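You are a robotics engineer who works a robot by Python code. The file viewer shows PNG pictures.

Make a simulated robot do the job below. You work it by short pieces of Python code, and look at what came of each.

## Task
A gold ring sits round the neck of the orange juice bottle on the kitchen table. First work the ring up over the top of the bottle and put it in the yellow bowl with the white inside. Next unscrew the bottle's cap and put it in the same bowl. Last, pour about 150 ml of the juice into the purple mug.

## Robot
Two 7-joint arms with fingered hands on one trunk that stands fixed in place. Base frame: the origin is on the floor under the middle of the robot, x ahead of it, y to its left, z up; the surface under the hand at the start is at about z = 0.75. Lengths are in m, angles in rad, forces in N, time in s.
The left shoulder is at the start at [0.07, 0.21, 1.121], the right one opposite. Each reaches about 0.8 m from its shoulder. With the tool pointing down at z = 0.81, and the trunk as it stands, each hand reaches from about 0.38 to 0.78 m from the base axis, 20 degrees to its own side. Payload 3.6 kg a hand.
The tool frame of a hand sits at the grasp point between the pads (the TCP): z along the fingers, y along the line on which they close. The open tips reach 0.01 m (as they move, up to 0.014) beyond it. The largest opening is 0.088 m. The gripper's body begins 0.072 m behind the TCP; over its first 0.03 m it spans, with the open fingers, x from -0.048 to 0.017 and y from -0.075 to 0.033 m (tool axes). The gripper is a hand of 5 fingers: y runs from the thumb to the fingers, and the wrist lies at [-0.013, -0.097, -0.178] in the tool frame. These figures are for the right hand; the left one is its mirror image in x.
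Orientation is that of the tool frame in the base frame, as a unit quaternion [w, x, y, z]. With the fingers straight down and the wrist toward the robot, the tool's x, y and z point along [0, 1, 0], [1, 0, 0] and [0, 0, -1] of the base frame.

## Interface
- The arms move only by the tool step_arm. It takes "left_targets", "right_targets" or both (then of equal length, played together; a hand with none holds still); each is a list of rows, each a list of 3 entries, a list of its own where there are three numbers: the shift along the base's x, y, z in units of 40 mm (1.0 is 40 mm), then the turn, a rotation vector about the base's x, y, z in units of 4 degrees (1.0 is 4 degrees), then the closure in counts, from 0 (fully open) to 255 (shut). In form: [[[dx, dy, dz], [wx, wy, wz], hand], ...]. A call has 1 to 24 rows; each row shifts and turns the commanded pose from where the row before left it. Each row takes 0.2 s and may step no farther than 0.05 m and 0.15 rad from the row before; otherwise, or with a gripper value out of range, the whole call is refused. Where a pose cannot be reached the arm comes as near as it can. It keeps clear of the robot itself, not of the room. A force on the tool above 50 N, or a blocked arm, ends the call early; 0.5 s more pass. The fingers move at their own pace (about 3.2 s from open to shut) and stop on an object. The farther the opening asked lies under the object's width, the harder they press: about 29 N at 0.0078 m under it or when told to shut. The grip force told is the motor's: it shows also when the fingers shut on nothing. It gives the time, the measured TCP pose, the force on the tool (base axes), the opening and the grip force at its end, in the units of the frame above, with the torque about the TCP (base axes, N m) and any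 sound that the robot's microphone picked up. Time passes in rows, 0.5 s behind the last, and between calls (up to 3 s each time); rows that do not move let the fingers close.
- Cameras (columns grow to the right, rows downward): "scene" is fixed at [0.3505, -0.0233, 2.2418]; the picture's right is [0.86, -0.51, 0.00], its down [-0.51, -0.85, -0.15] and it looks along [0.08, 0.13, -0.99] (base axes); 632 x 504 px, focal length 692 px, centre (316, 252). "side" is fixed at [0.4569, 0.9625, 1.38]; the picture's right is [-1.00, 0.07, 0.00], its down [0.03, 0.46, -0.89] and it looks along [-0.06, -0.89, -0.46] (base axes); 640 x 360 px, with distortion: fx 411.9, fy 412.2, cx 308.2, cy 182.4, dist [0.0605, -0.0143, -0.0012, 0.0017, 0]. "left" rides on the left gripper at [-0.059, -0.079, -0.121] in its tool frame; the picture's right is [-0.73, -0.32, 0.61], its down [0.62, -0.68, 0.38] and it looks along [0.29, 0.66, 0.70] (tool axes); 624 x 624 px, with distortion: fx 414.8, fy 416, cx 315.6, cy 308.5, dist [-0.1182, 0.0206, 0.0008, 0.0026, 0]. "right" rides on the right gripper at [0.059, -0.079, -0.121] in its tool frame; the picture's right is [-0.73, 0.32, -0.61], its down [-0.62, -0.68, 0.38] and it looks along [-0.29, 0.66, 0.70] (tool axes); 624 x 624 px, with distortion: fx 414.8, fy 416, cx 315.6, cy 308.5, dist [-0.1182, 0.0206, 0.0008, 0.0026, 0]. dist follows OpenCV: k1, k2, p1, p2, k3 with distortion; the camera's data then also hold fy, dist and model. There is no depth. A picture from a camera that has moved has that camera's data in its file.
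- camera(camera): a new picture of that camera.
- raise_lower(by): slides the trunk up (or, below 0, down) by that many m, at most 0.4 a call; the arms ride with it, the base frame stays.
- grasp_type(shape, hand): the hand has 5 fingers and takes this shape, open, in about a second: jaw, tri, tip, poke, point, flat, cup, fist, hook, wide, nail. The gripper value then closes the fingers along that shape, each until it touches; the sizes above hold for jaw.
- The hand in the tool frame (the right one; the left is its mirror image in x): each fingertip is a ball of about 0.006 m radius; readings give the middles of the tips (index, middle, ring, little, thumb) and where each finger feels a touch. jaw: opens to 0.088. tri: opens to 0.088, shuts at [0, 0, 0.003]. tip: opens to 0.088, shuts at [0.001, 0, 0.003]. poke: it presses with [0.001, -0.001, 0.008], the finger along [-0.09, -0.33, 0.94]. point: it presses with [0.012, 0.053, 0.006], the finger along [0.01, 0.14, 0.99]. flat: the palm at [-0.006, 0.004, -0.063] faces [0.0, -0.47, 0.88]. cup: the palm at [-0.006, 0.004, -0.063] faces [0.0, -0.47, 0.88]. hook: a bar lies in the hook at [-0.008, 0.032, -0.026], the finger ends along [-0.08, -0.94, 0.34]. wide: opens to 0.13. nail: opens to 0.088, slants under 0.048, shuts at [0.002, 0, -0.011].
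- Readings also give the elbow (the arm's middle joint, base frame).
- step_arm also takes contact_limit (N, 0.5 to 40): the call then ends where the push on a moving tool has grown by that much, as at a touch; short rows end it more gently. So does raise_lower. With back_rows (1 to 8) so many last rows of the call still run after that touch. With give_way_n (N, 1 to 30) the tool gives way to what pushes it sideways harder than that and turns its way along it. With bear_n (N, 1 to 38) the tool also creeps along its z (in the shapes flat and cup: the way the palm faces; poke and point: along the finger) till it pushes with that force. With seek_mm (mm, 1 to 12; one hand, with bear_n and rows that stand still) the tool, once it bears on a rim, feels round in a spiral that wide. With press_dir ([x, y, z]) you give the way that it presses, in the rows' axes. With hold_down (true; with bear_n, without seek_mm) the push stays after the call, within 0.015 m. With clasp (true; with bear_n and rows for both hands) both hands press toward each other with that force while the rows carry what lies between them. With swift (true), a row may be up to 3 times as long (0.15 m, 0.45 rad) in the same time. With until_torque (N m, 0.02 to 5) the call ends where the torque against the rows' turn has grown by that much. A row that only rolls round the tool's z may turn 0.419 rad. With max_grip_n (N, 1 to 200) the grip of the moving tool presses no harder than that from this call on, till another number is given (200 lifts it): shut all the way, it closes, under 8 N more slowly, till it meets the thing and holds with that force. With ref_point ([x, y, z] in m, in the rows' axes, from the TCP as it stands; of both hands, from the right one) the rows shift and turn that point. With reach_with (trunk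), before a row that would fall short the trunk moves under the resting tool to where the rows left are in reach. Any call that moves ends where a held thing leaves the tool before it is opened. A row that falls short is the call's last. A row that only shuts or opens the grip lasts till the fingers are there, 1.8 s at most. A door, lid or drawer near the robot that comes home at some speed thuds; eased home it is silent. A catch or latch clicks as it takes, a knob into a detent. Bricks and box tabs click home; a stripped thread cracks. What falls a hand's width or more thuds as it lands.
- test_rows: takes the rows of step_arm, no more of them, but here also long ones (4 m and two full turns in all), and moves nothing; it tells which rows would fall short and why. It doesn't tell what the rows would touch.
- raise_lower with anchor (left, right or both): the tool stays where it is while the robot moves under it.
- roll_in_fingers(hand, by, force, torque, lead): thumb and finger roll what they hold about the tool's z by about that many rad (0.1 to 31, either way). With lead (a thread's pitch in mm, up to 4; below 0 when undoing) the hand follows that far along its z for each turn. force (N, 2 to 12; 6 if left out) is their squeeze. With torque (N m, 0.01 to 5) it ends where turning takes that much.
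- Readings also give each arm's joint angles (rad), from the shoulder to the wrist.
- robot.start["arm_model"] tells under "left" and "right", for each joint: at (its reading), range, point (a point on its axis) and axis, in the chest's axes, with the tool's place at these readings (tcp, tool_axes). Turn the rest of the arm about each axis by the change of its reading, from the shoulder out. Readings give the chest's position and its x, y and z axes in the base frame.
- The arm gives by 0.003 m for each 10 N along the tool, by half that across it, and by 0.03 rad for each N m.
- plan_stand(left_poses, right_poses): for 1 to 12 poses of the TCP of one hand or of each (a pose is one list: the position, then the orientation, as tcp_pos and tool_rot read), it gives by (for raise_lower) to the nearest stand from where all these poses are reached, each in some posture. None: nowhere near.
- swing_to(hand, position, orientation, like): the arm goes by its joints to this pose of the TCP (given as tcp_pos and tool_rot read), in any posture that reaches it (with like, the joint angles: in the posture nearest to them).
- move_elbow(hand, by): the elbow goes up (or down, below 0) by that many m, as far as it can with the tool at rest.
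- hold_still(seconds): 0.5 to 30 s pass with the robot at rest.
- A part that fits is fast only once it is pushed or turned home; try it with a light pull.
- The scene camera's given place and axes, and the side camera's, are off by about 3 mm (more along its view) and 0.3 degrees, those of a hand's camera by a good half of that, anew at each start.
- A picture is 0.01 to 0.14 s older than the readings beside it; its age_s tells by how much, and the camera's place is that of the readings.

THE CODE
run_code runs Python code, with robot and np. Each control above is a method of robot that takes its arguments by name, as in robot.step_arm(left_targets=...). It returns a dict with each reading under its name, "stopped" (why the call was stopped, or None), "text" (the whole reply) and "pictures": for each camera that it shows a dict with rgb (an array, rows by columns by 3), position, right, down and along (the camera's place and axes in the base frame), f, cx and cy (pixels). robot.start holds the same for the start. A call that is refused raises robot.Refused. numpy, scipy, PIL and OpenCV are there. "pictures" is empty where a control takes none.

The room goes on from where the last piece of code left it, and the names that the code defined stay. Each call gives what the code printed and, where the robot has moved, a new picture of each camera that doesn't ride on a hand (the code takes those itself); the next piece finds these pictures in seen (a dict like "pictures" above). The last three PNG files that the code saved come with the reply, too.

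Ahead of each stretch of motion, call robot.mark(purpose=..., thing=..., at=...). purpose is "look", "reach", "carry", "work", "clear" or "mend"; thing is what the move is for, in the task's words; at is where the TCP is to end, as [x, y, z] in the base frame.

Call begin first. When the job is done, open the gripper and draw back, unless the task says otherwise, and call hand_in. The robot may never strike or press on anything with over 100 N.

Request:
begin()

```text
The code runs in /workdir/runs/start0.
time: 0.0
left_tcp_pos: [0.3927, 0.3769, 1.2749]
left_tool_rot: [0.0, 0.706, 0.708, -0.001]
left_wrist_force: [0.0, 0.6, 0.3]
left_torque: [-0.02, -0.03, 0.0]
left_opening: 0.0877
left_gripper_force: 0.1
left_shape: jaw
left_fingertips: [[-0.0054, 0.0487, 0.0023], [0.0092, 0.0499, 0.0029], [0.0231, 0.0501, 0.0003], [0.0359, 0.0476, -0.0159], [-0.0006, -0.0497, 0.0012]]
left_joint angles: [0.264, 2.189, 0.356, 1.703, 2.126, -1.412, 0.318]
left_elbow: [0.0462, 0.452, 1.3093]
right_tcp_pos: [0.5697, 0.0204, 1.1104]
right_tool_rot: [0.0, 0.707, 0.707, -0.002]
right_wrist_force: [0.0, -0.3, 0.5]
right_torque: [0.0, 0.04, 0.04]
right_opening: 0.0881
right_gripper_force: 0.1
right_shape: jaw
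right_fingertips: [[0.0049, 0.049, 0.0021], [-0.0092, 0.0501, 0.0037], [-0.0226, 0.0503, -0.0007], [-0.0361, 0.0476, -0.0163], [0.0005, -0.0497, 0.0017]]
right_joint angles: [2.04, 0.241, -1.67, 1.454, -1.726, 1.412, -1.908]
right_elbow: [0.3426, -0.2534, 1.2535]
trunk travel left (down, up): [-0.657, 0.283]
chest position: [0.0022, 0.0013, 1.121]
chest axes: [[1.0, 0.0004, -0.0023], [-0.0004, 1.0, -0.0013], [0.0023, 0.0013, 1.0]]
at 0 s; pictures: scene, side
```

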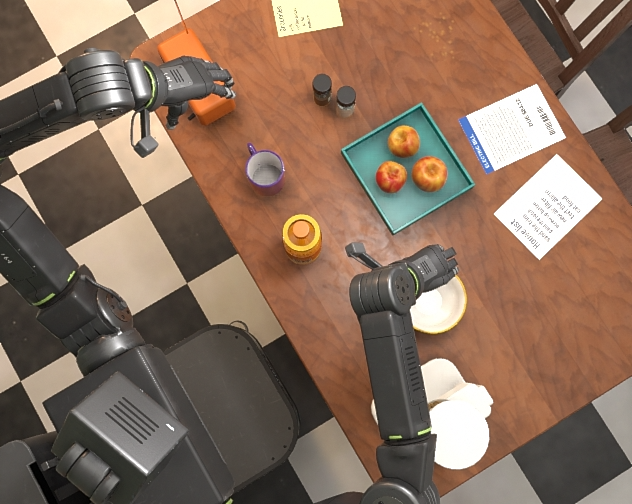

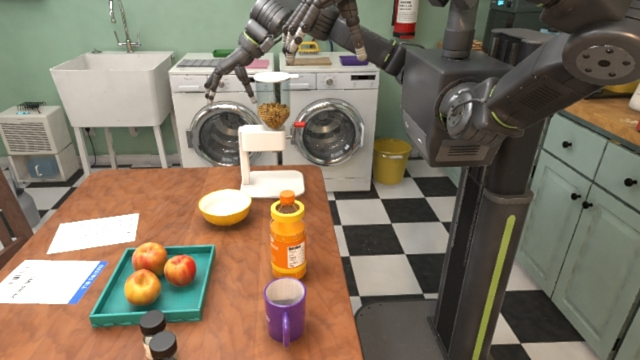

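```python
from PIL import Image
import cv2, json
print(robot.start.keys())
print(robot.start['text'])
print(json.dumps(robot.start['arm_model'],default=lambda o: o.tolist()))
P={}
for c in ['scene','side','left','right']:
    r=robot.camera(camera=c)
    P[c]=r['pictures'][c]
    print(c,{k:v for k,v in P[c].items() if k!='rgb'})
def crop(p,box,s,name):
    im=Image.fromarray(p['rgb'] if isinstance(p,dict) else p).crop(box)
    im=im.resize((int(im.width*s),int(im.height*s)),Image.BICUBIC); im.save(name); return im
crop(P['side'],(230,170,350,360),6,'a.png')
crop(P['scene'],(230,130,350,280),7,'b.png')
Image.fromarray(np.hstack([P['left']['rgb'],P['right']['rgb']])).save('c.png')
```

```text
dict_keys(['stopped', 'text', 'time', 'left_tcp_pos', 'left_tool_rot', 'left_wrist_force', 'left_torque', 'left_opening', 'left_gripper_force', 'left_shape', 'left_fingertips', 'left_joint angles', 'left_elbow', 'right_tcp_pos', 'right_tool_rot', 'right_wrist_force', 'right_torque', 'right_opening', 'right_gripper_force', 'right_shape', 'right_fingertips', 'right_joint angles', 'right_elbow', 'trunk travel left (down, up)', 'chest position', 'chest axes', 'pictures', 'arm_model'])
time: 0.0
left_tcp_pos: [0.3927, 0.3769, 1.2749]
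left_tool_rot: [0.0, 0.706, 0.708, -0.001]
left_wrist_force: [0.0, 0.6, 0.3]
left_torque: [-0.02, -0.03, 0.0]
left_opening: 0.0877
left_gripper_force: 0.1
left_shape: jaw
left_fingertips: [[-0.0054, 0.0487, 0.0023], [0.0092, 0.0499, 0.0029], [0.0231, 0.0501, 0.0003], [0.0359, 0.0476, -0.0159], [-0.0006, -0.0497, 0.0012]]
left_joint angles: [0.264, 2.189, 0.356, 1.703, 2.126, -1.412, 0.318]
left_elbow: [0.0462, 0.452, 1.3093]
right_tcp_pos: [0.5697, 0.0204, 1.1104]
right_tool_rot: [0.0, 0.707, 0.707, -0.002]
right_wrist_force: [0.0, -0.3, 0.5]
right_torque: [0.0, 0.04, 0.04]
right_opening: 0.0881
right_gripper_force: 0.1
right_shape: jaw
right_fingertips: [[0.0049, 0.049, 0.0021], [-0.0092, 0.0501, 0.0037], [-0.0226, 0.0503, -0.0007], [-0.0361, 0.0476, -0.0163], [0.0005, -0.0497, 0.0017]]
right_joint angles: [2.04, 0.241, -1.67, 1.454, -1.726, 1.412, -1.908]
right_elbow: [0.3426, -0.2534, 1.2535]
trunk travel left (down, up): [-0.657, 0.283]
chest position: [0.0022, 0.0013, 1.121]
chest axes: [[1.0, 0.0004, -0.0023], [-0.0004, 1.0, -0.0013], [0.0023, 0.0013, 1.0]]
{"left": {"at": [0.26372, 2.18864, 0.35622, 1.70327, 2.12599, -1.41267, 0.31835], "range": [[-1.15192, 2.96706], [-0.40143, 2.56563], [-2.56563, 2.56563], [0.03491, 2.51327], [-2.86234, 2.86234], [-1.41372, 1.41372], [-3.00197, 3.00197]], "point": [[0.0675, 0.1409, 0.0005], [0.0675, 0.2088, 0.0006], [0.0535, 0.2837, 0.0521], [0.0449, 0.4527, 0.1875], [0.1222, 0.4467, 0.2469], [0.289, 0.3856, 0.3344], [0.3223, 0.3857, 0.2906]], "axis": [[0.0, -1.0, -0.0013], [0.9648, -0.0003, 0.2629], [0.1523, -0.8144, -0.56], [0.5373, 0.5438, -0.6447], [-0.8424, 0.3084, -0.4419], [-0.248, -0.9499, -0.1903], [-0.6051, -0.0015, 0.7962]], "slides": [false, false, false, false, false, false, false], "tcp": [0.3866, 0.3733, 0.1569],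 "tool_axes": [[-0.0013, 1.0, 0.001], [1.0, 0.0013, 0.0041], [0.0041, 0.001, -1.0]]}, "right": {"at": [2.04081, 0.2412, -1.66976, 1.45386, -1.72683, 1.41145, -1.90817], "range": [[-1.15192, 2.96706], [-0.40143, 2.56563], [-2.56563, 2.56563], [0.03491, 2.51327], [-2.86234, 2.86234], [-1.41372, 1.41372], [-3.00197, 3.00197]], "point": [[0.0675, -0.1438, 0.0001], [0.0675, -0.2118, 0.0], [0.1471, -0.2338, 0.0406], [0.3402, -0.2571, 0.1361], [0.3975, -0.1805, 0.1555], [0.468, 0.004, 0.17], [0.5012, 0.0041, 0.1261]], "axis": [[0.0, -1.0, -0.0013], [0.4549, 0.0012, -0.8905], [0.8648, -0.2395, 0.4414], [-0.4317, 0.0947, 0.8971], [0.3558, 0.9317, 0.0728], [-0.7518, 0.3317, -0.57], [0.6046, 0.0016, -0.7965]], "slides": [false, false, false, false, false, false, false], "tcp": [0.5655, 0.017, -0.0075], "tool_axes": [[-0.0004, 1.0, 0.0018], [1.0, 0.0004, 0.0035], [0.0035, 0.0018, -1.0]]}}
scene {'position': array([ 0.3505, -0.0233,  2.2418]), 'right': array([ 0.8581, -0.5134,  0.    ]), 'down': array([-0.5074, -0.848 , -0.1528]), 'along': array([ 0.0785,  0.1312, -0.9883]), 'f': 692.4, 'cx': 316.0, 'cy': 252.0, 'age_s': 0.1}
side {'position': array([0.4569, 0.9625, 1.38  ]), 'right': array([-0.9978,  0.0667,  0.    ]), 'down': array([ 0.0306,  0.458 , -0.8884]), 'along': array([-0.0593, -0.8864, -0.459 ]), 'f': 411.9, 'cx': 308.2, 'cy': 182.4, 'fy': 412.2, 'dist': array([ 0.0605, -0.0143, -0.0012,  0.0017,  0.    ]), 'model': 'radial', 'age_s': 0.098}
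left {'position': array([0.3132, 0.3194, 1.3958]), 'right': array([-0.3217, -0.7284, -0.6051]), 'down': array([-0.6824,  0.6213, -0.3851]), 'along': array([ 0.6564,  0.2889, -0.6969]), 'f': 414.8, 'cx': 315.6, 'cy': 308.5, 'fy': 416.0, 'dist': array([-0.1182,  0.0206,  0.0008,  0.0026,  0.    ]), 'model': 'radial', 'age_s': 0.095}
right {'position': array([0.4929, 0.0806, 1.2312]), 'right': array([ 0.3251, -0.7247,  0.6075]), 'down': array([-0.6801, -0.6256, -0.3822]), 'along': array([ 0.657 , -0.2889, -0.6963]), 'f': 414.8, 'cx': 315.6, 'cy': 308.5, 'fy': 416.0, 'dist': array([-0.1182,  0.0206,  0.0008,  0.0026,  0.    ]), 'model': 'radial', 'age_s': 0.094}
at 0 s; pictures: a.png, b.png, c.png
```

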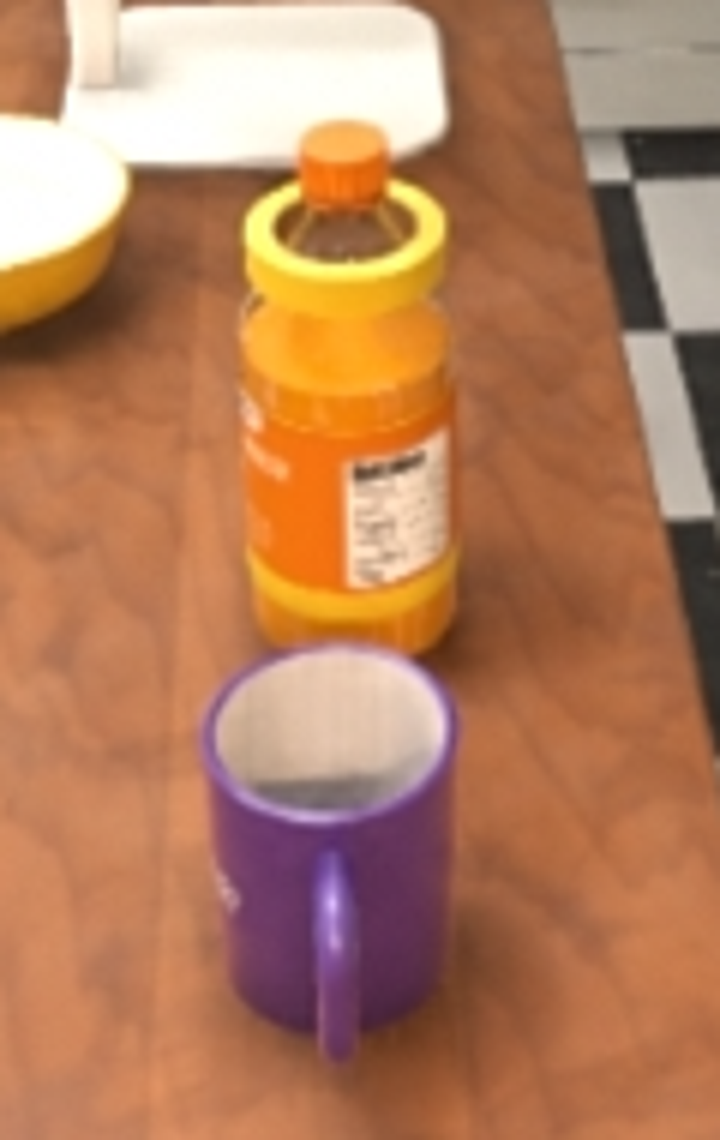

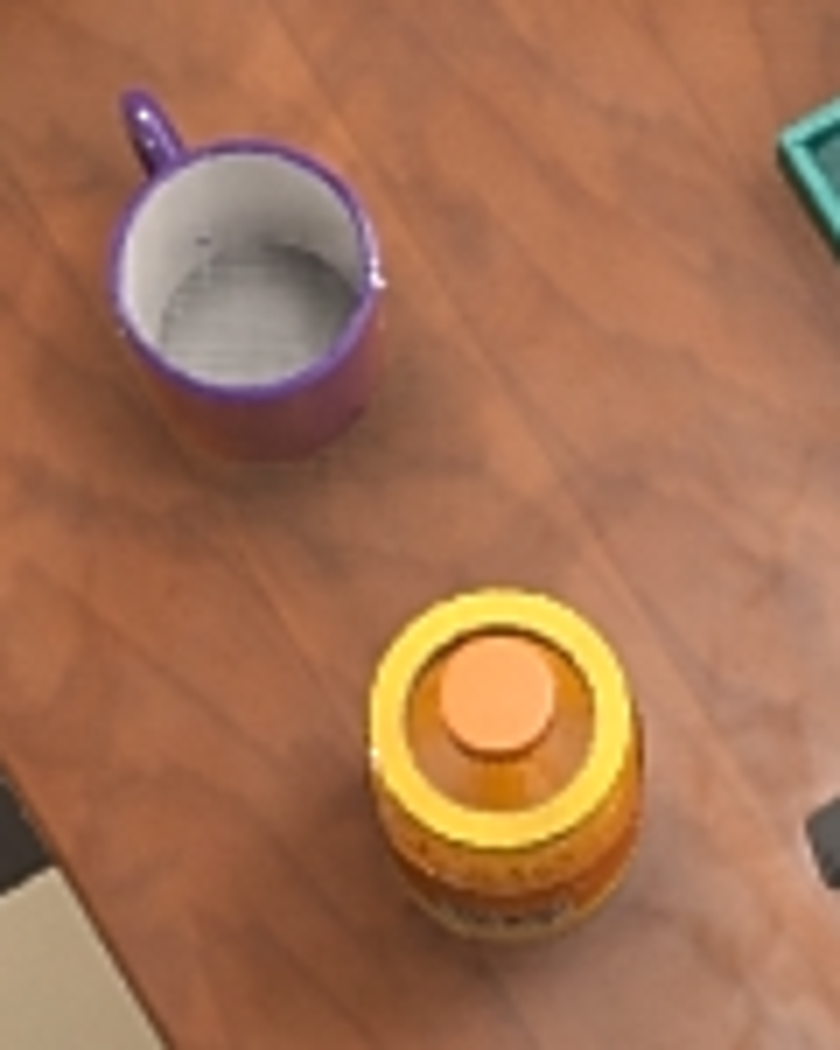

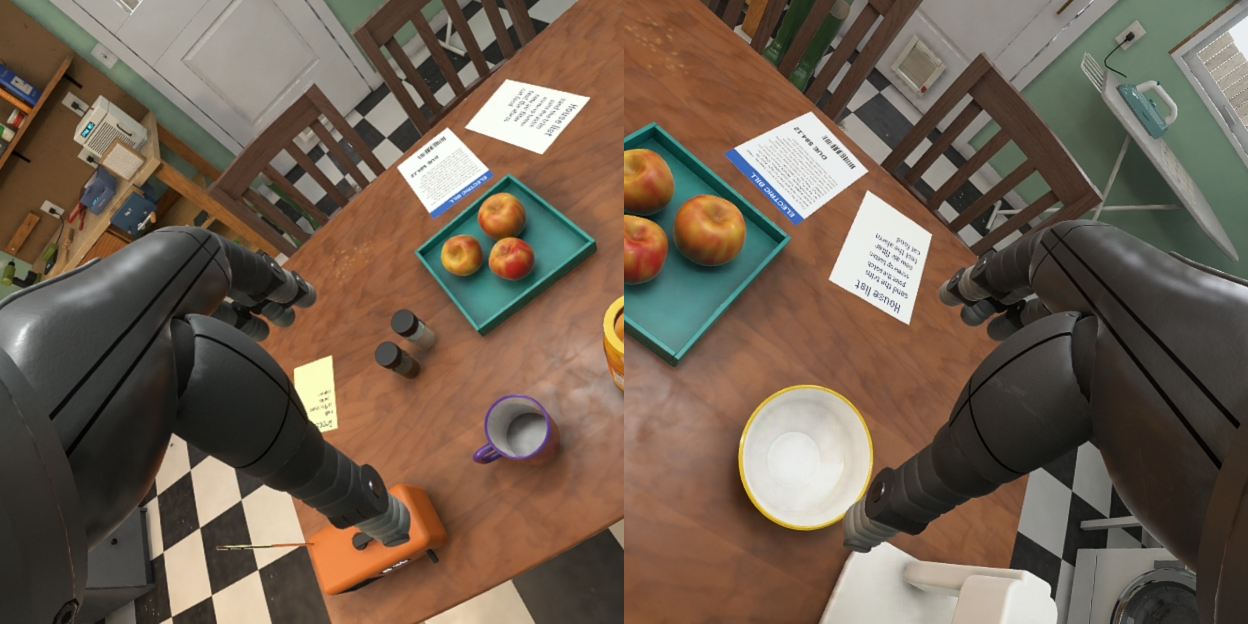

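```python
from scipy.spatial.transform import Rotation as Rot
from scipy.optimize import least_squares
def Kof(p): return np.array([[p['f'],0,p['cx']],[0,p.get('fy',p['f']),p['cy']],[0,0,1.]]), np.array(p.get('dist',np.zeros(5)),float)
def Rof(p): return np.array([p['right'],p['down'],p['along']],float)
def proj(p,X):
    X=np.atleast_2d(np.array(X,float)); K,d=Kof(p)
    Xc=(X-p['position'])@Rof(p).T
    uv,_=cv2.projectPoints(Xc,np.zeros(3),np.zeros(3),K,d); return uv.reshape(-1,2)
def ray(p,uv):
    K,d=Kof(p); n=cv2.undistortPoints(np.array([[uv]],float),K,d).ravel()
    v=Rof(p).T@np.array([n[0],n[1],1]); return v/np.linalg.norm(v)
def onz(p,uv,z):
    v=ray(p,uv); return p['position']+v*(z-p['position'][2])/v[2]
def tri(*obs):
    A=np.zeros((3,3));b=np.zeros(3)
    for p,uv in obs:
        v=ray(p,uv);M=np.eye(3)-np.outer(v,v);A+=M;b+=M@p['position']
    X=np.linalg.solve(A,b)
    return X,[np.round(proj(p,X)[0]-uv,2) for p,uv in obs]
np.set_printoptions(precision=4,suppress=True,linewidth=160)
def avg(c,n=8):
    L=[robot.camera(camera=c)['pictures'][c] for i in range(n)]
    p=dict(L[-1]); p['rgb']=np.mean([l['rgb'] for l in L],0).round().astype(np.uint8); return p
P={c:avg(c) for c in P}
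sd=lambda x,y:(230+(x+.5)/6-.5,170+(y+.5)/6-.5)
sc=lambda x,y:(230+(x+.5)/7-.5,130+(y+.5)/7-.5)
print('cap top',tri((P['side'],sd(345,143)),(P['scene'],sc(497,694))))
print('ring top',tri((P['side'],sd(346,227)),(P['scene'],sc(501,718))))
print('mug top',tri((P['side'],sd(331,733)),(P['scene'],sc(246,270)),(P['left'],(518,427))))
print('bowl',tri((P['side'],(224.5,203)),(P['scene'],(436,303)),(P['right'],(182,457))))
# paper corners
print(tri((P['side'],(139,213.5)),(P['scene'],(540,257)),(P['right'],(286,324)),(P['left'],(542,153))))
print(tri((P['side'],(135,241)),(P['scene'],(495,213)),(P['right'],(205,279)),(P['left'],(465,122))))
print(tri((P['side'],(108,261.5)),(P['scene'],(488,173)),(P['right'],(175,223)),(P['left'],(432,218))))
crop(P['side'],(180,50,380,300),5,'a.png')
crop(P['scene'],(340,240,540,490),5,'b.png')
crop(P['scene'],(100,0,400,290),4,'c.png')
```

```text
cap top (array([0.4503, 0.1998, 0.9604]), [array([0.11, 0.  ]), array([ 0.1, -0.1])])
ring top (array([0.4507, 0.1994, 0.9259]), [array([0.17, 0.  ]), array([ 0.16, -0.13])])
mug top (array([0.46  , 0.3696, 0.8441]), [array([0.67, 0.4 ]), array([-0.5 , -0.29]), array([ 0.11, -2.01])])
bowl (array([ 0.6222, -0.0451,  0.7981]), [array([0.47, 1.1 ]), array([-2.96, -2.52]), array([9.78, 1.1 ])])
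(array([ 0.8739, -0.0487,  0.7492]), [array([-3.74,  8.21]), array([-12.45, -12.31]), array([-20.31, -11.52]), array([ 33.51, -40.88])])
(array([0.848 , 0.0798, 0.8134]), [array([ -9.96, -13.35]), array([ -2.18, -18.5 ]), array([  3.06, -34.17]), array([55.22, 19.63])])
(array([0.8782, 0.1753, 0.7694]), [array([-6.87,  6.2 ]), array([-12.44, -17.06]), array([-23.84, -21.28]), array([ 43.19, -33.09])])
at 0 s; pictures: a.png, b.png, c.png
```

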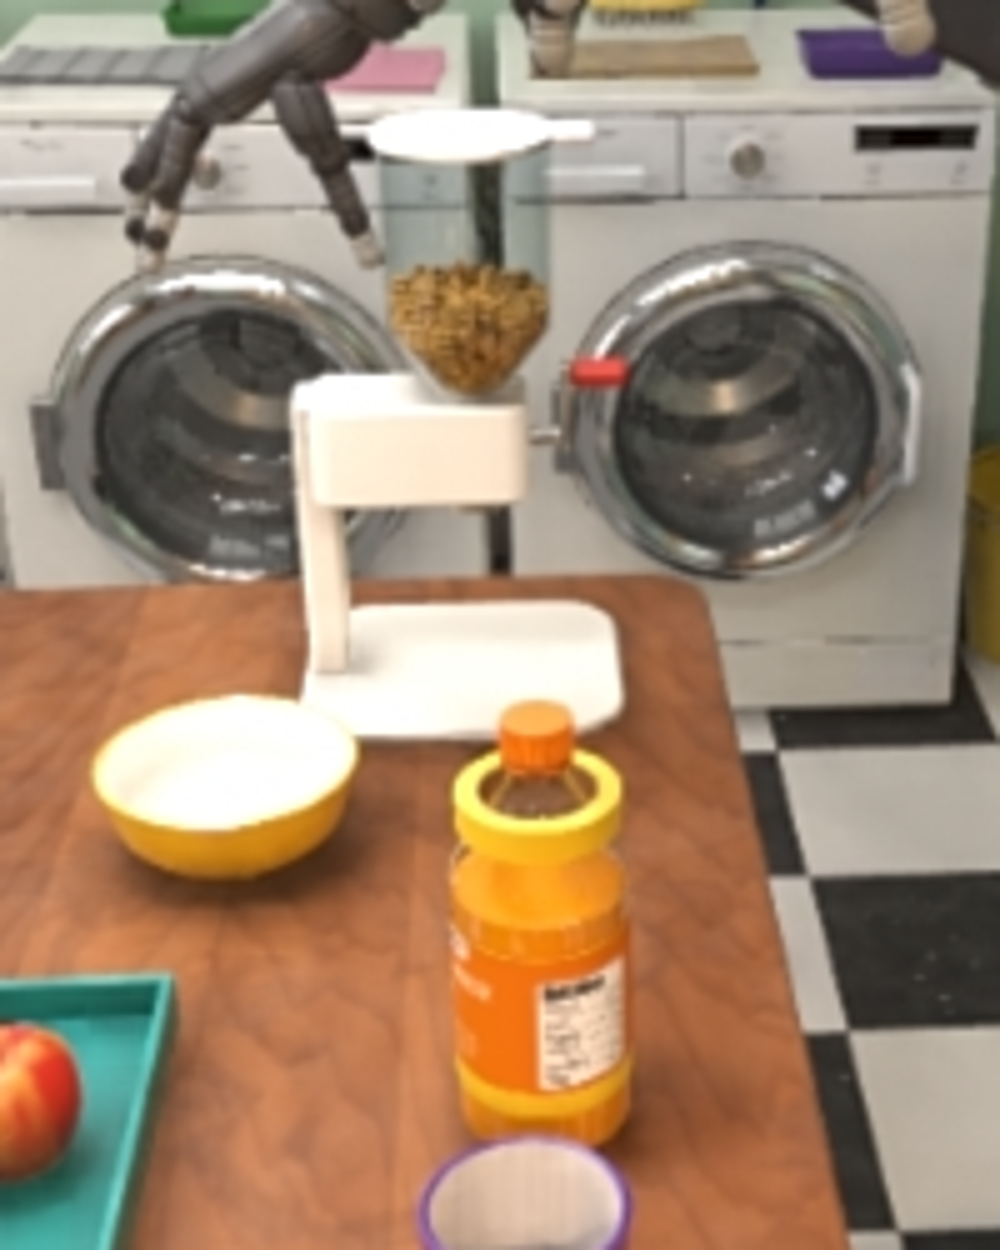

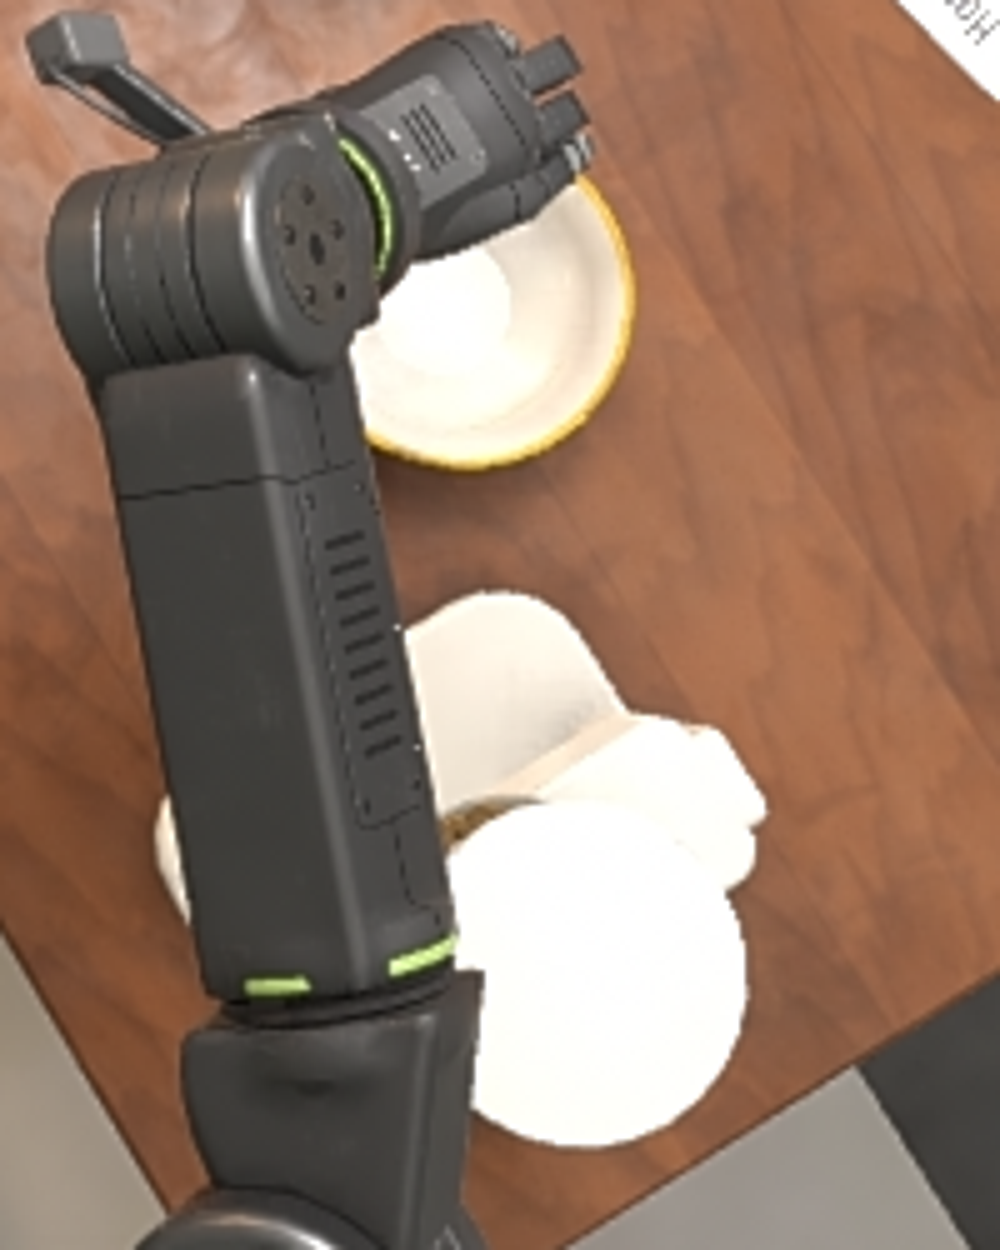

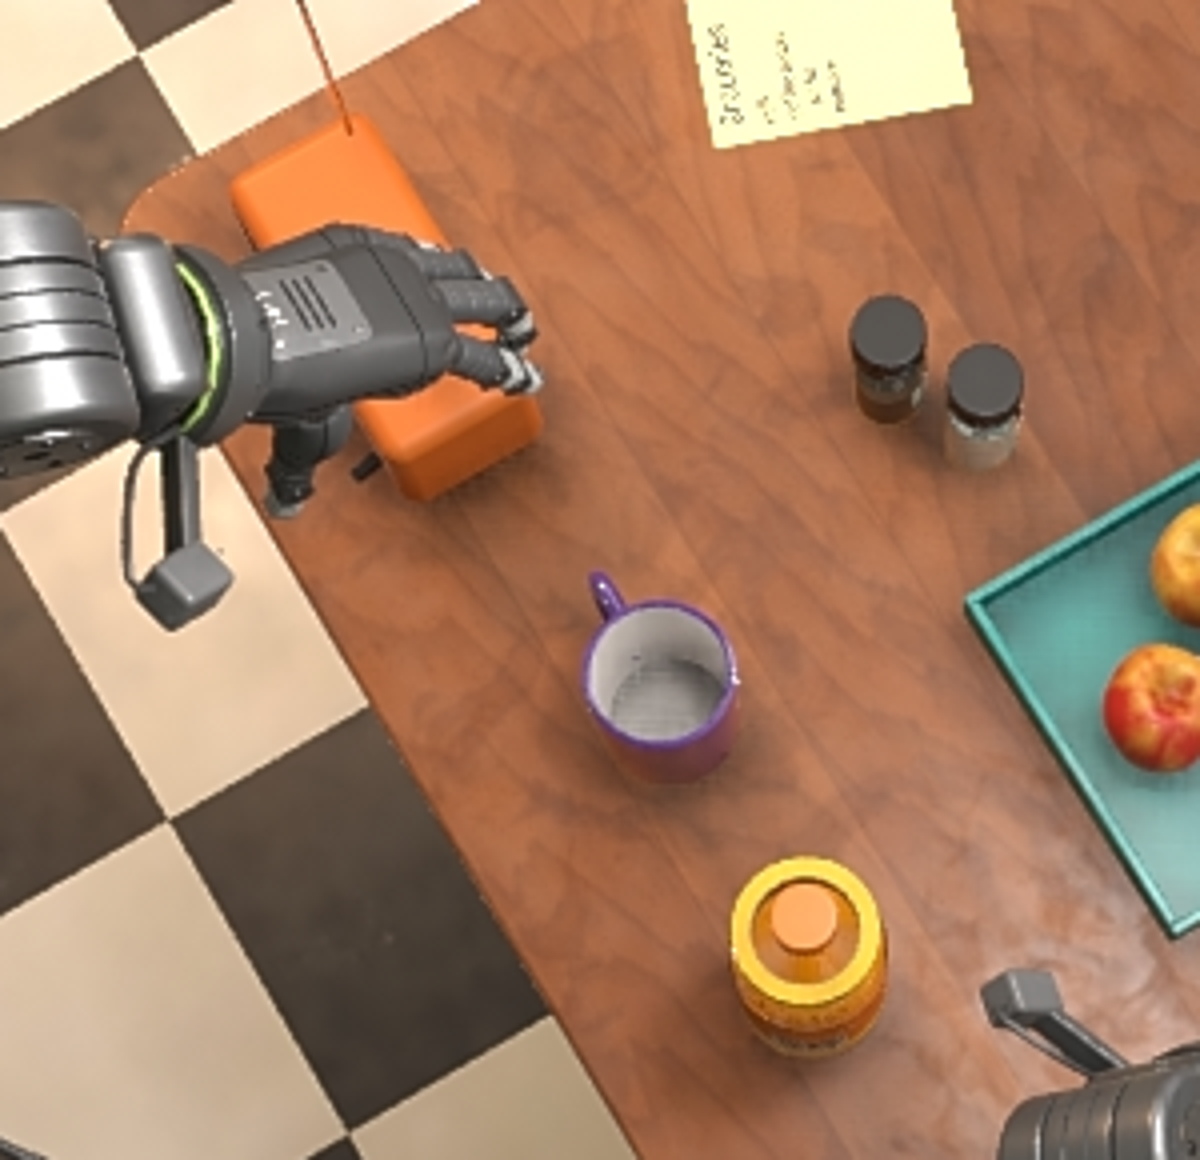

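```python
for c,pts in {'side':[(139,213.5),(135,241),(108,261.5),(214,245),(200,310)],'scene':[(540,257),(495,213),(488,173),(393,233),(341,151)],'right':[(286,324),(205,279),(175,223),(52,364)],'left':[(542,153),(465,122),(432,218),(597,243),(481,331)]}.items():
    print(c,[onz(P[c],uv,0.75)[:2] for uv in pts])
def circ(c,r,n=72):
    a=np.linspace(0,2*np.pi,n); return np.c_[c[0]+r*np.cos(a),c[1]+r*np.sin(a),np.full(n,c[2])]
def over(p,box,s,curves,name,col=(0,255,255)):
    im=np.array(crop(p,box,s,name))
    for cu in curves:
        uv=(proj(p,cu)-np.array(box[:2])+.5)*s-.5
        for q in uv:
            if abs(q).max()<1e4: cv2.circle(im,(int(round(q[0])),int(round(q[1]))),1,col,-1)
    Image.fromarray(im).save(name)
B=np.array([0.4505,0.1996])
cur=[circ([*B,0.9604],0.0155),circ([*B,0.944],0.0155),circ([*B,0.926],0.0365),circ([*B,0.926],0.0265),circ([*B,0.910],0.0365),circ([*B,0.75],0.038),circ([*B,0.875],0.039),circ([0.46,0.3696,0.844],0.04),circ([0.46,0.3696,0.75],0.04),circ([0.622,-0.045,0.80],0.075)]
over(P['side'],(230,170,350,360),7,cur,'a.png')
over(P['scene'],(230,130,350,280),8,cur,'b.png')
over(P['right'],(0,100,400,624),2.5,cur,'c.png',(0,0,255))
```

```text
side [array([ 0.8761, -0.0913]), array([0.8461, 0.0465]), array([0.8842, 0.1278]), array([0.6404, 0.0792]), array([0.638 , 0.3058])]
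scene [array([ 0.8819, -0.0851]), array([0.8513, 0.0471]), array([0.8876, 0.131 ]), array([0.6353, 0.1243]), array([0.6339, 0.3417])]
right [array([ 0.8812, -0.0856]), array([0.8501, 0.0525]), array([0.8929, 0.1352]), array([0.635 , 0.1267])]
left [array([0.8495, 0.0491]), array([1.0557, 0.0822]), array([0.9027, 0.2739]), array([0.6404, 0.1156]), array([0.6408, 0.3381])]
at 0 s; pictures: a.png, b.png, c.png
```

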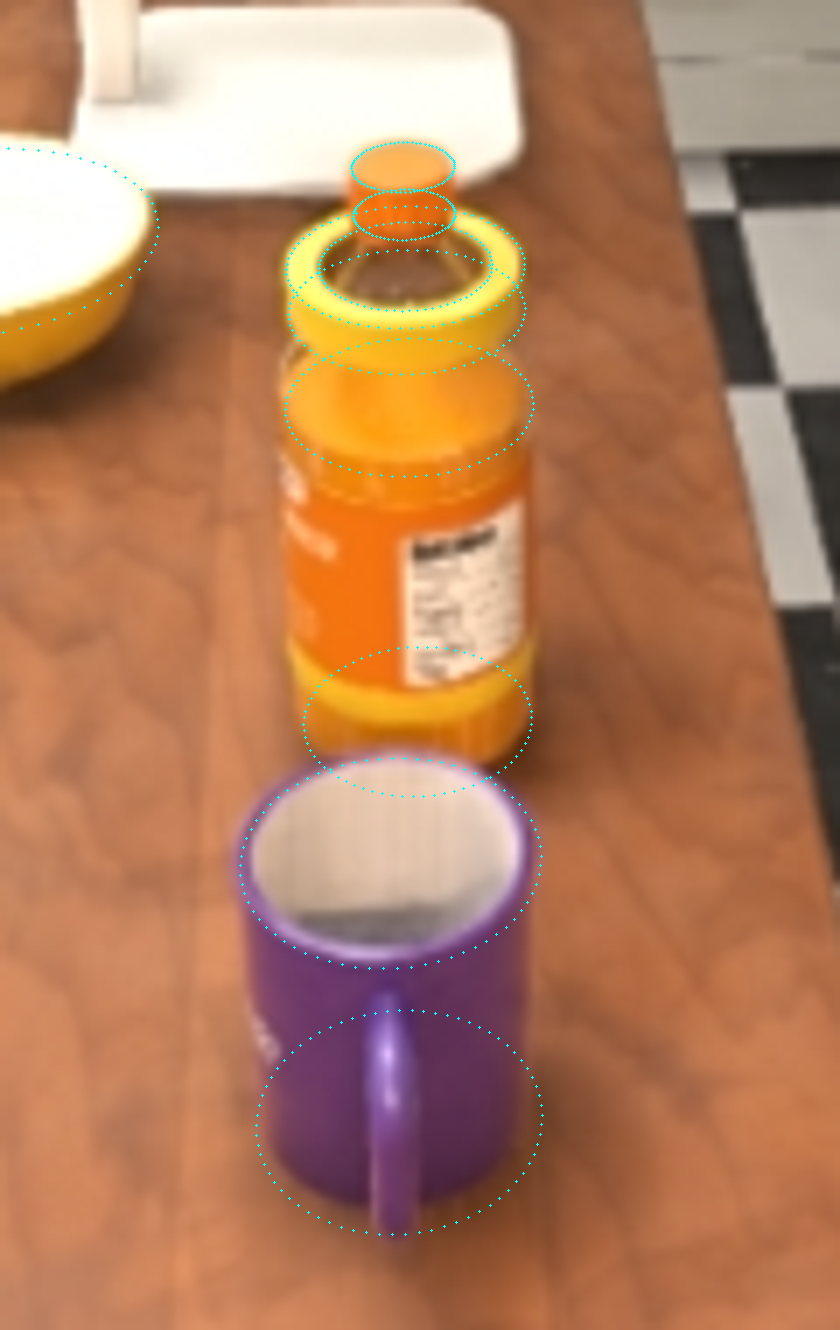

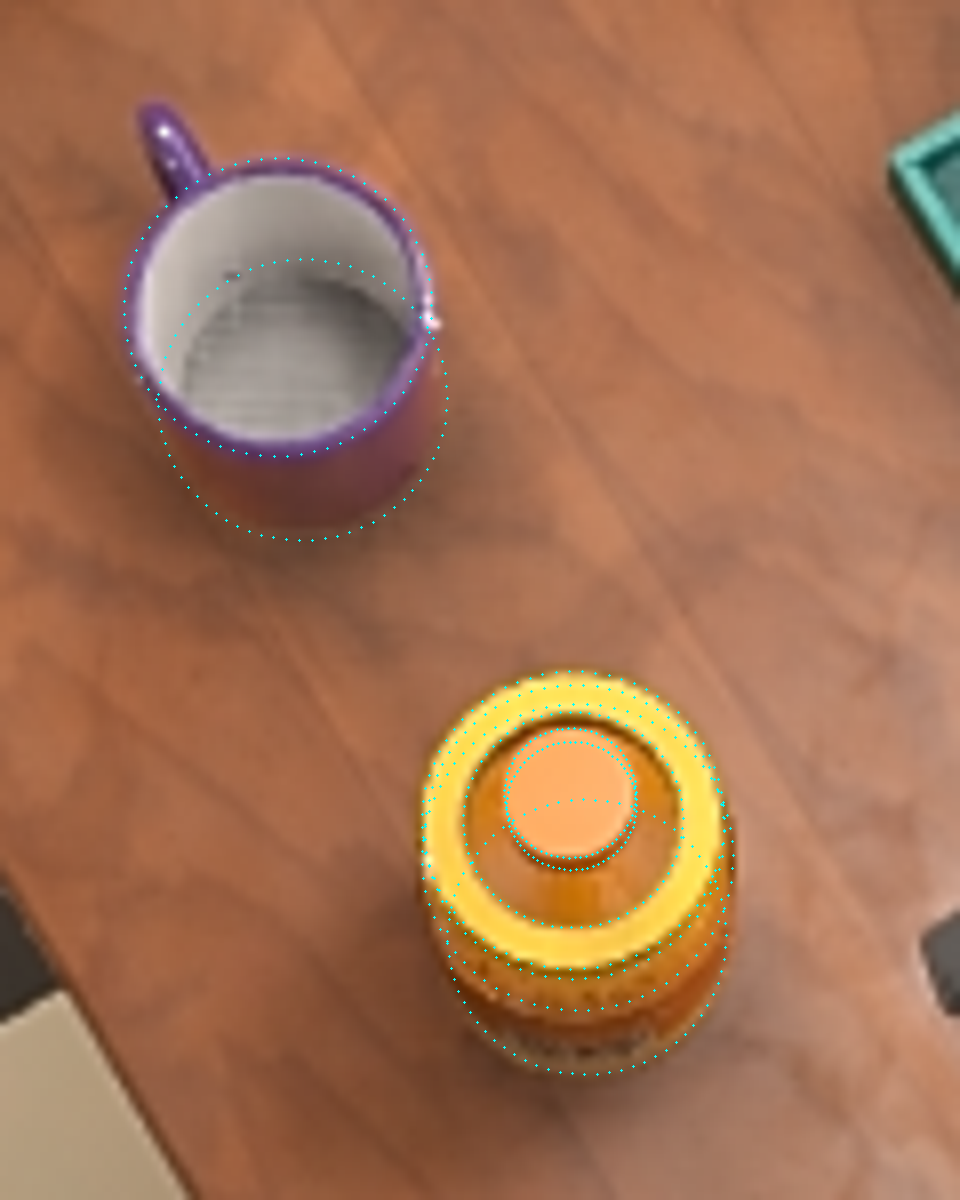

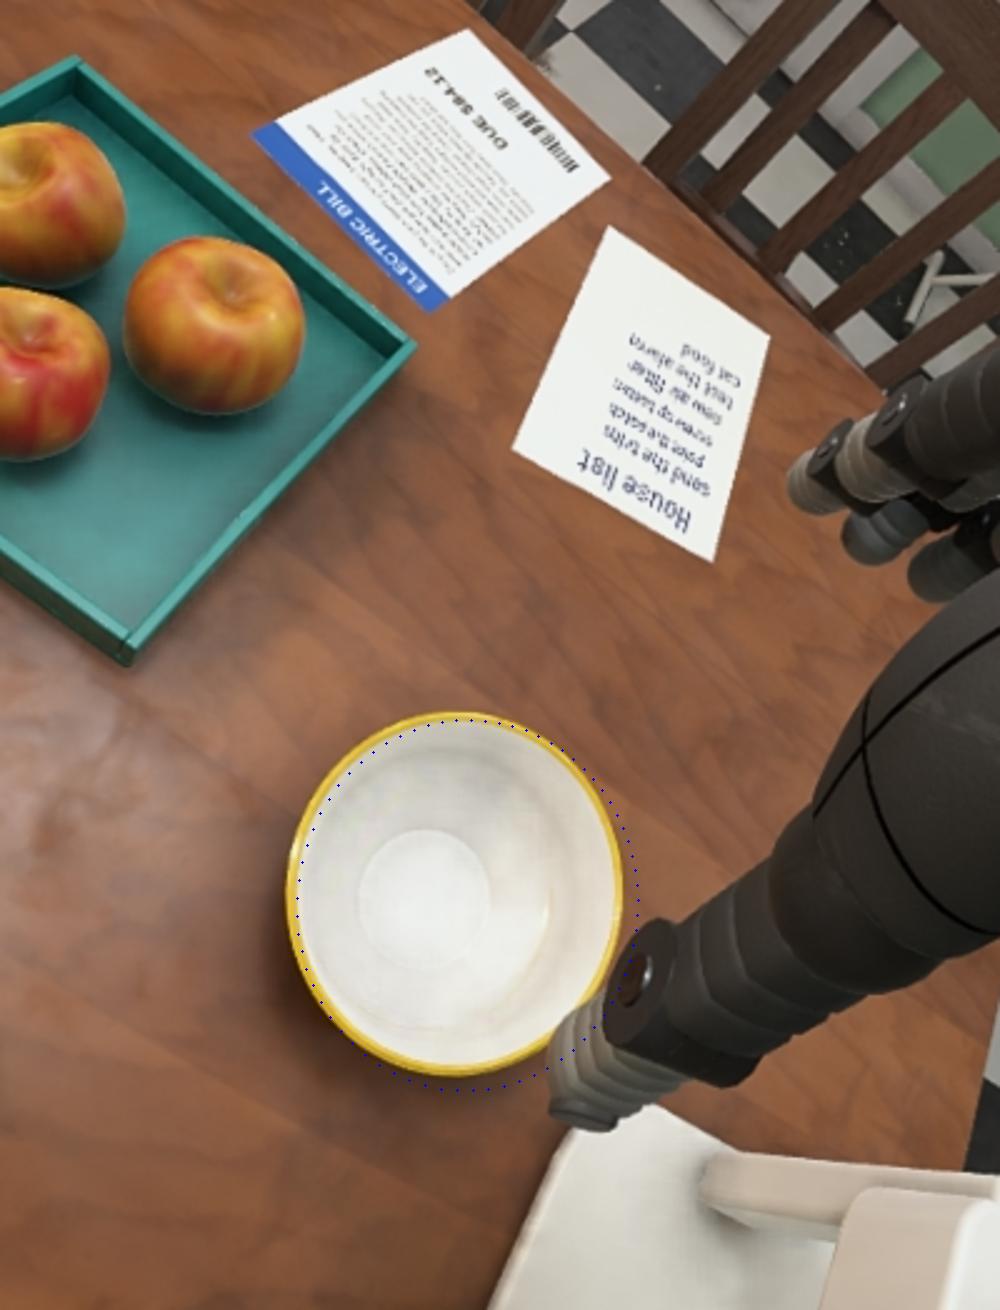

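```python
def q2R(q): return Rot.from_quat([q[1],q[2],q[3],q[0]]).as_matrix()
def R2q(R):
    q=Rot.from_matrix(R).as_quat(); return [float(q[3]),float(q[0]),float(q[1]),float(q[2])]
S=robot.start
pR=np.array(S['right_tcp_pos']);RR=q2R(S['right_tool_rot'])
a=np.linspace(0,2*np.pi,90)
cur=[pR+np.c_[0*a,0.04*np.cos(a),0.04*np.sin(a)-0.005]@RR.T, pR+np.array(S['right_fingertips'])@RR.T,
     pR+np.array([[0,y,z] for y in np.arange(-.1,.071,.01) for z in np.arange(-.12,.011,.02)])@RR.T]
over(P['side'],(190,0,310,115),9,cur,'a.png',(255,0,0))
print('disp lid',tri((P['side'],(180+465/5,50+135/5)),(P['scene'],(340+580/5,240+972/5))))
print('crank',[P['side']['position']+ray(P['side'],(180+625/5,50+372/5))*t for t in (1.25,1.3)])
print('disp base',[onz(P['side'],(180+x/5,50+y/5),0.76) for x,y in [(305,730),(620,720),(615,603),(340,603)]])
print('radio',tri((P['scene'],(100+395/4,460/4)),(P['left'],(437,545))), tri((P['scene'],(100+235/4,185/4)),(P['left'],(322,590))))
print('antenna',tri((P['scene'],(100+350/4,130/4)),(P['left'],(313,544))))
print('salt',tri((P['scene'],(346,95)),(P['left'],(403,321)),(P['side'],(152,318))),tri((P['scene'],(322,82)),(P['left'],(387,353)),(P['side'],(163,340))))
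print('edge',[onz(P['scene'],uv,0.75) for uv in [(160,120),(260,290),(375,480)]])
print('bowl',tri((P['side'],(225,202)),(P['scene'],(434.5,301.5)),(P['right'],(182,457))), onz(P['right'],(424/2.5,100+898/2.5),0.756),onz(P['right'],(358/2.5,100+898/2.5),0.756))
r=robot.test_rows(right_targets=[[[-3,4.5,-3],[0,0,0],0]])
print(r)
```

```text
disp lid (array([ 0.4799, -0.2404,  1.1024]), [array([-0.57, -0.07]), array([-0.93,  0.43])])
crank [array([ 0.3878, -0.215 ,  0.9663]), array([ 0.385 , -0.2621,  0.9498])]
disp base [array([ 0.5894, -0.1576,  0.76  ]), array([ 0.3951, -0.1573,  0.76  ]), array([ 0.3889, -0.325 ,  0.76  ]), array([ 0.5792, -0.3376,  0.76  ])]
radio (array([0.4029, 0.5792, 0.7403]), [array([0.46, 0.89]), array([-1.33,  0.47])]) (array([0.3998, 0.6992, 0.8793]), [array([-0.18, -0.03]), array([ 0.13, -0.38])])
antenna (array([0.4688, 0.7147, 0.8435]), [array([-0.55, -0.22]), array([ 0.44, -0.84])])
salt (array([0.688 , 0.419 , 0.8456]), [array([-0.41, -0.43]), array([ 0.39, -1.18]), array([0.43, 0.46])]) (array([0.6583, 0.4686, 0.8465]), [array([-0.52,  0.12]), array([ 0.03, -0.84]), array([-0.12,  0.32])])
edge [array([0.3223, 0.6121, 0.75  ]), array([0.3224, 0.1656, 0.75  ]), array([ 0.3283, -0.2988,  0.75  ])]
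bowl (array([ 0.6202, -0.042 ,  0.8036]), [array([0.39, 0.94]), array([-2.62, -2.01]), array([8.45, 0.64])]) [ 0.6202 -0.0354  0.756 ] [ 0.605  -0.0101  0.756 ]
{'stopped': None, 'text': 'every row is in reach\nright fingertips at the last pose, as now bent (base frame): [[0.498, 0.204, 0.989], [0.499, 0.19, 0.988], [0.499, 0.176, 0.991], [0.497, 0.163, 1.007], [0.399, 0.199, 0.99]]', 'every row is in reach': '', 'right fingertips at the last pose, as now bent (base frame)': [[0.498, 0.204, 0.989], [0.499, 0.19, 0.988], [0.499, 0.176, 0.991], [0.497, 0.163, 1.007], [0.399, 0.199, 0.99]], 'pictures': {}}
at 0 s; pictures: scene, side, a.png
```

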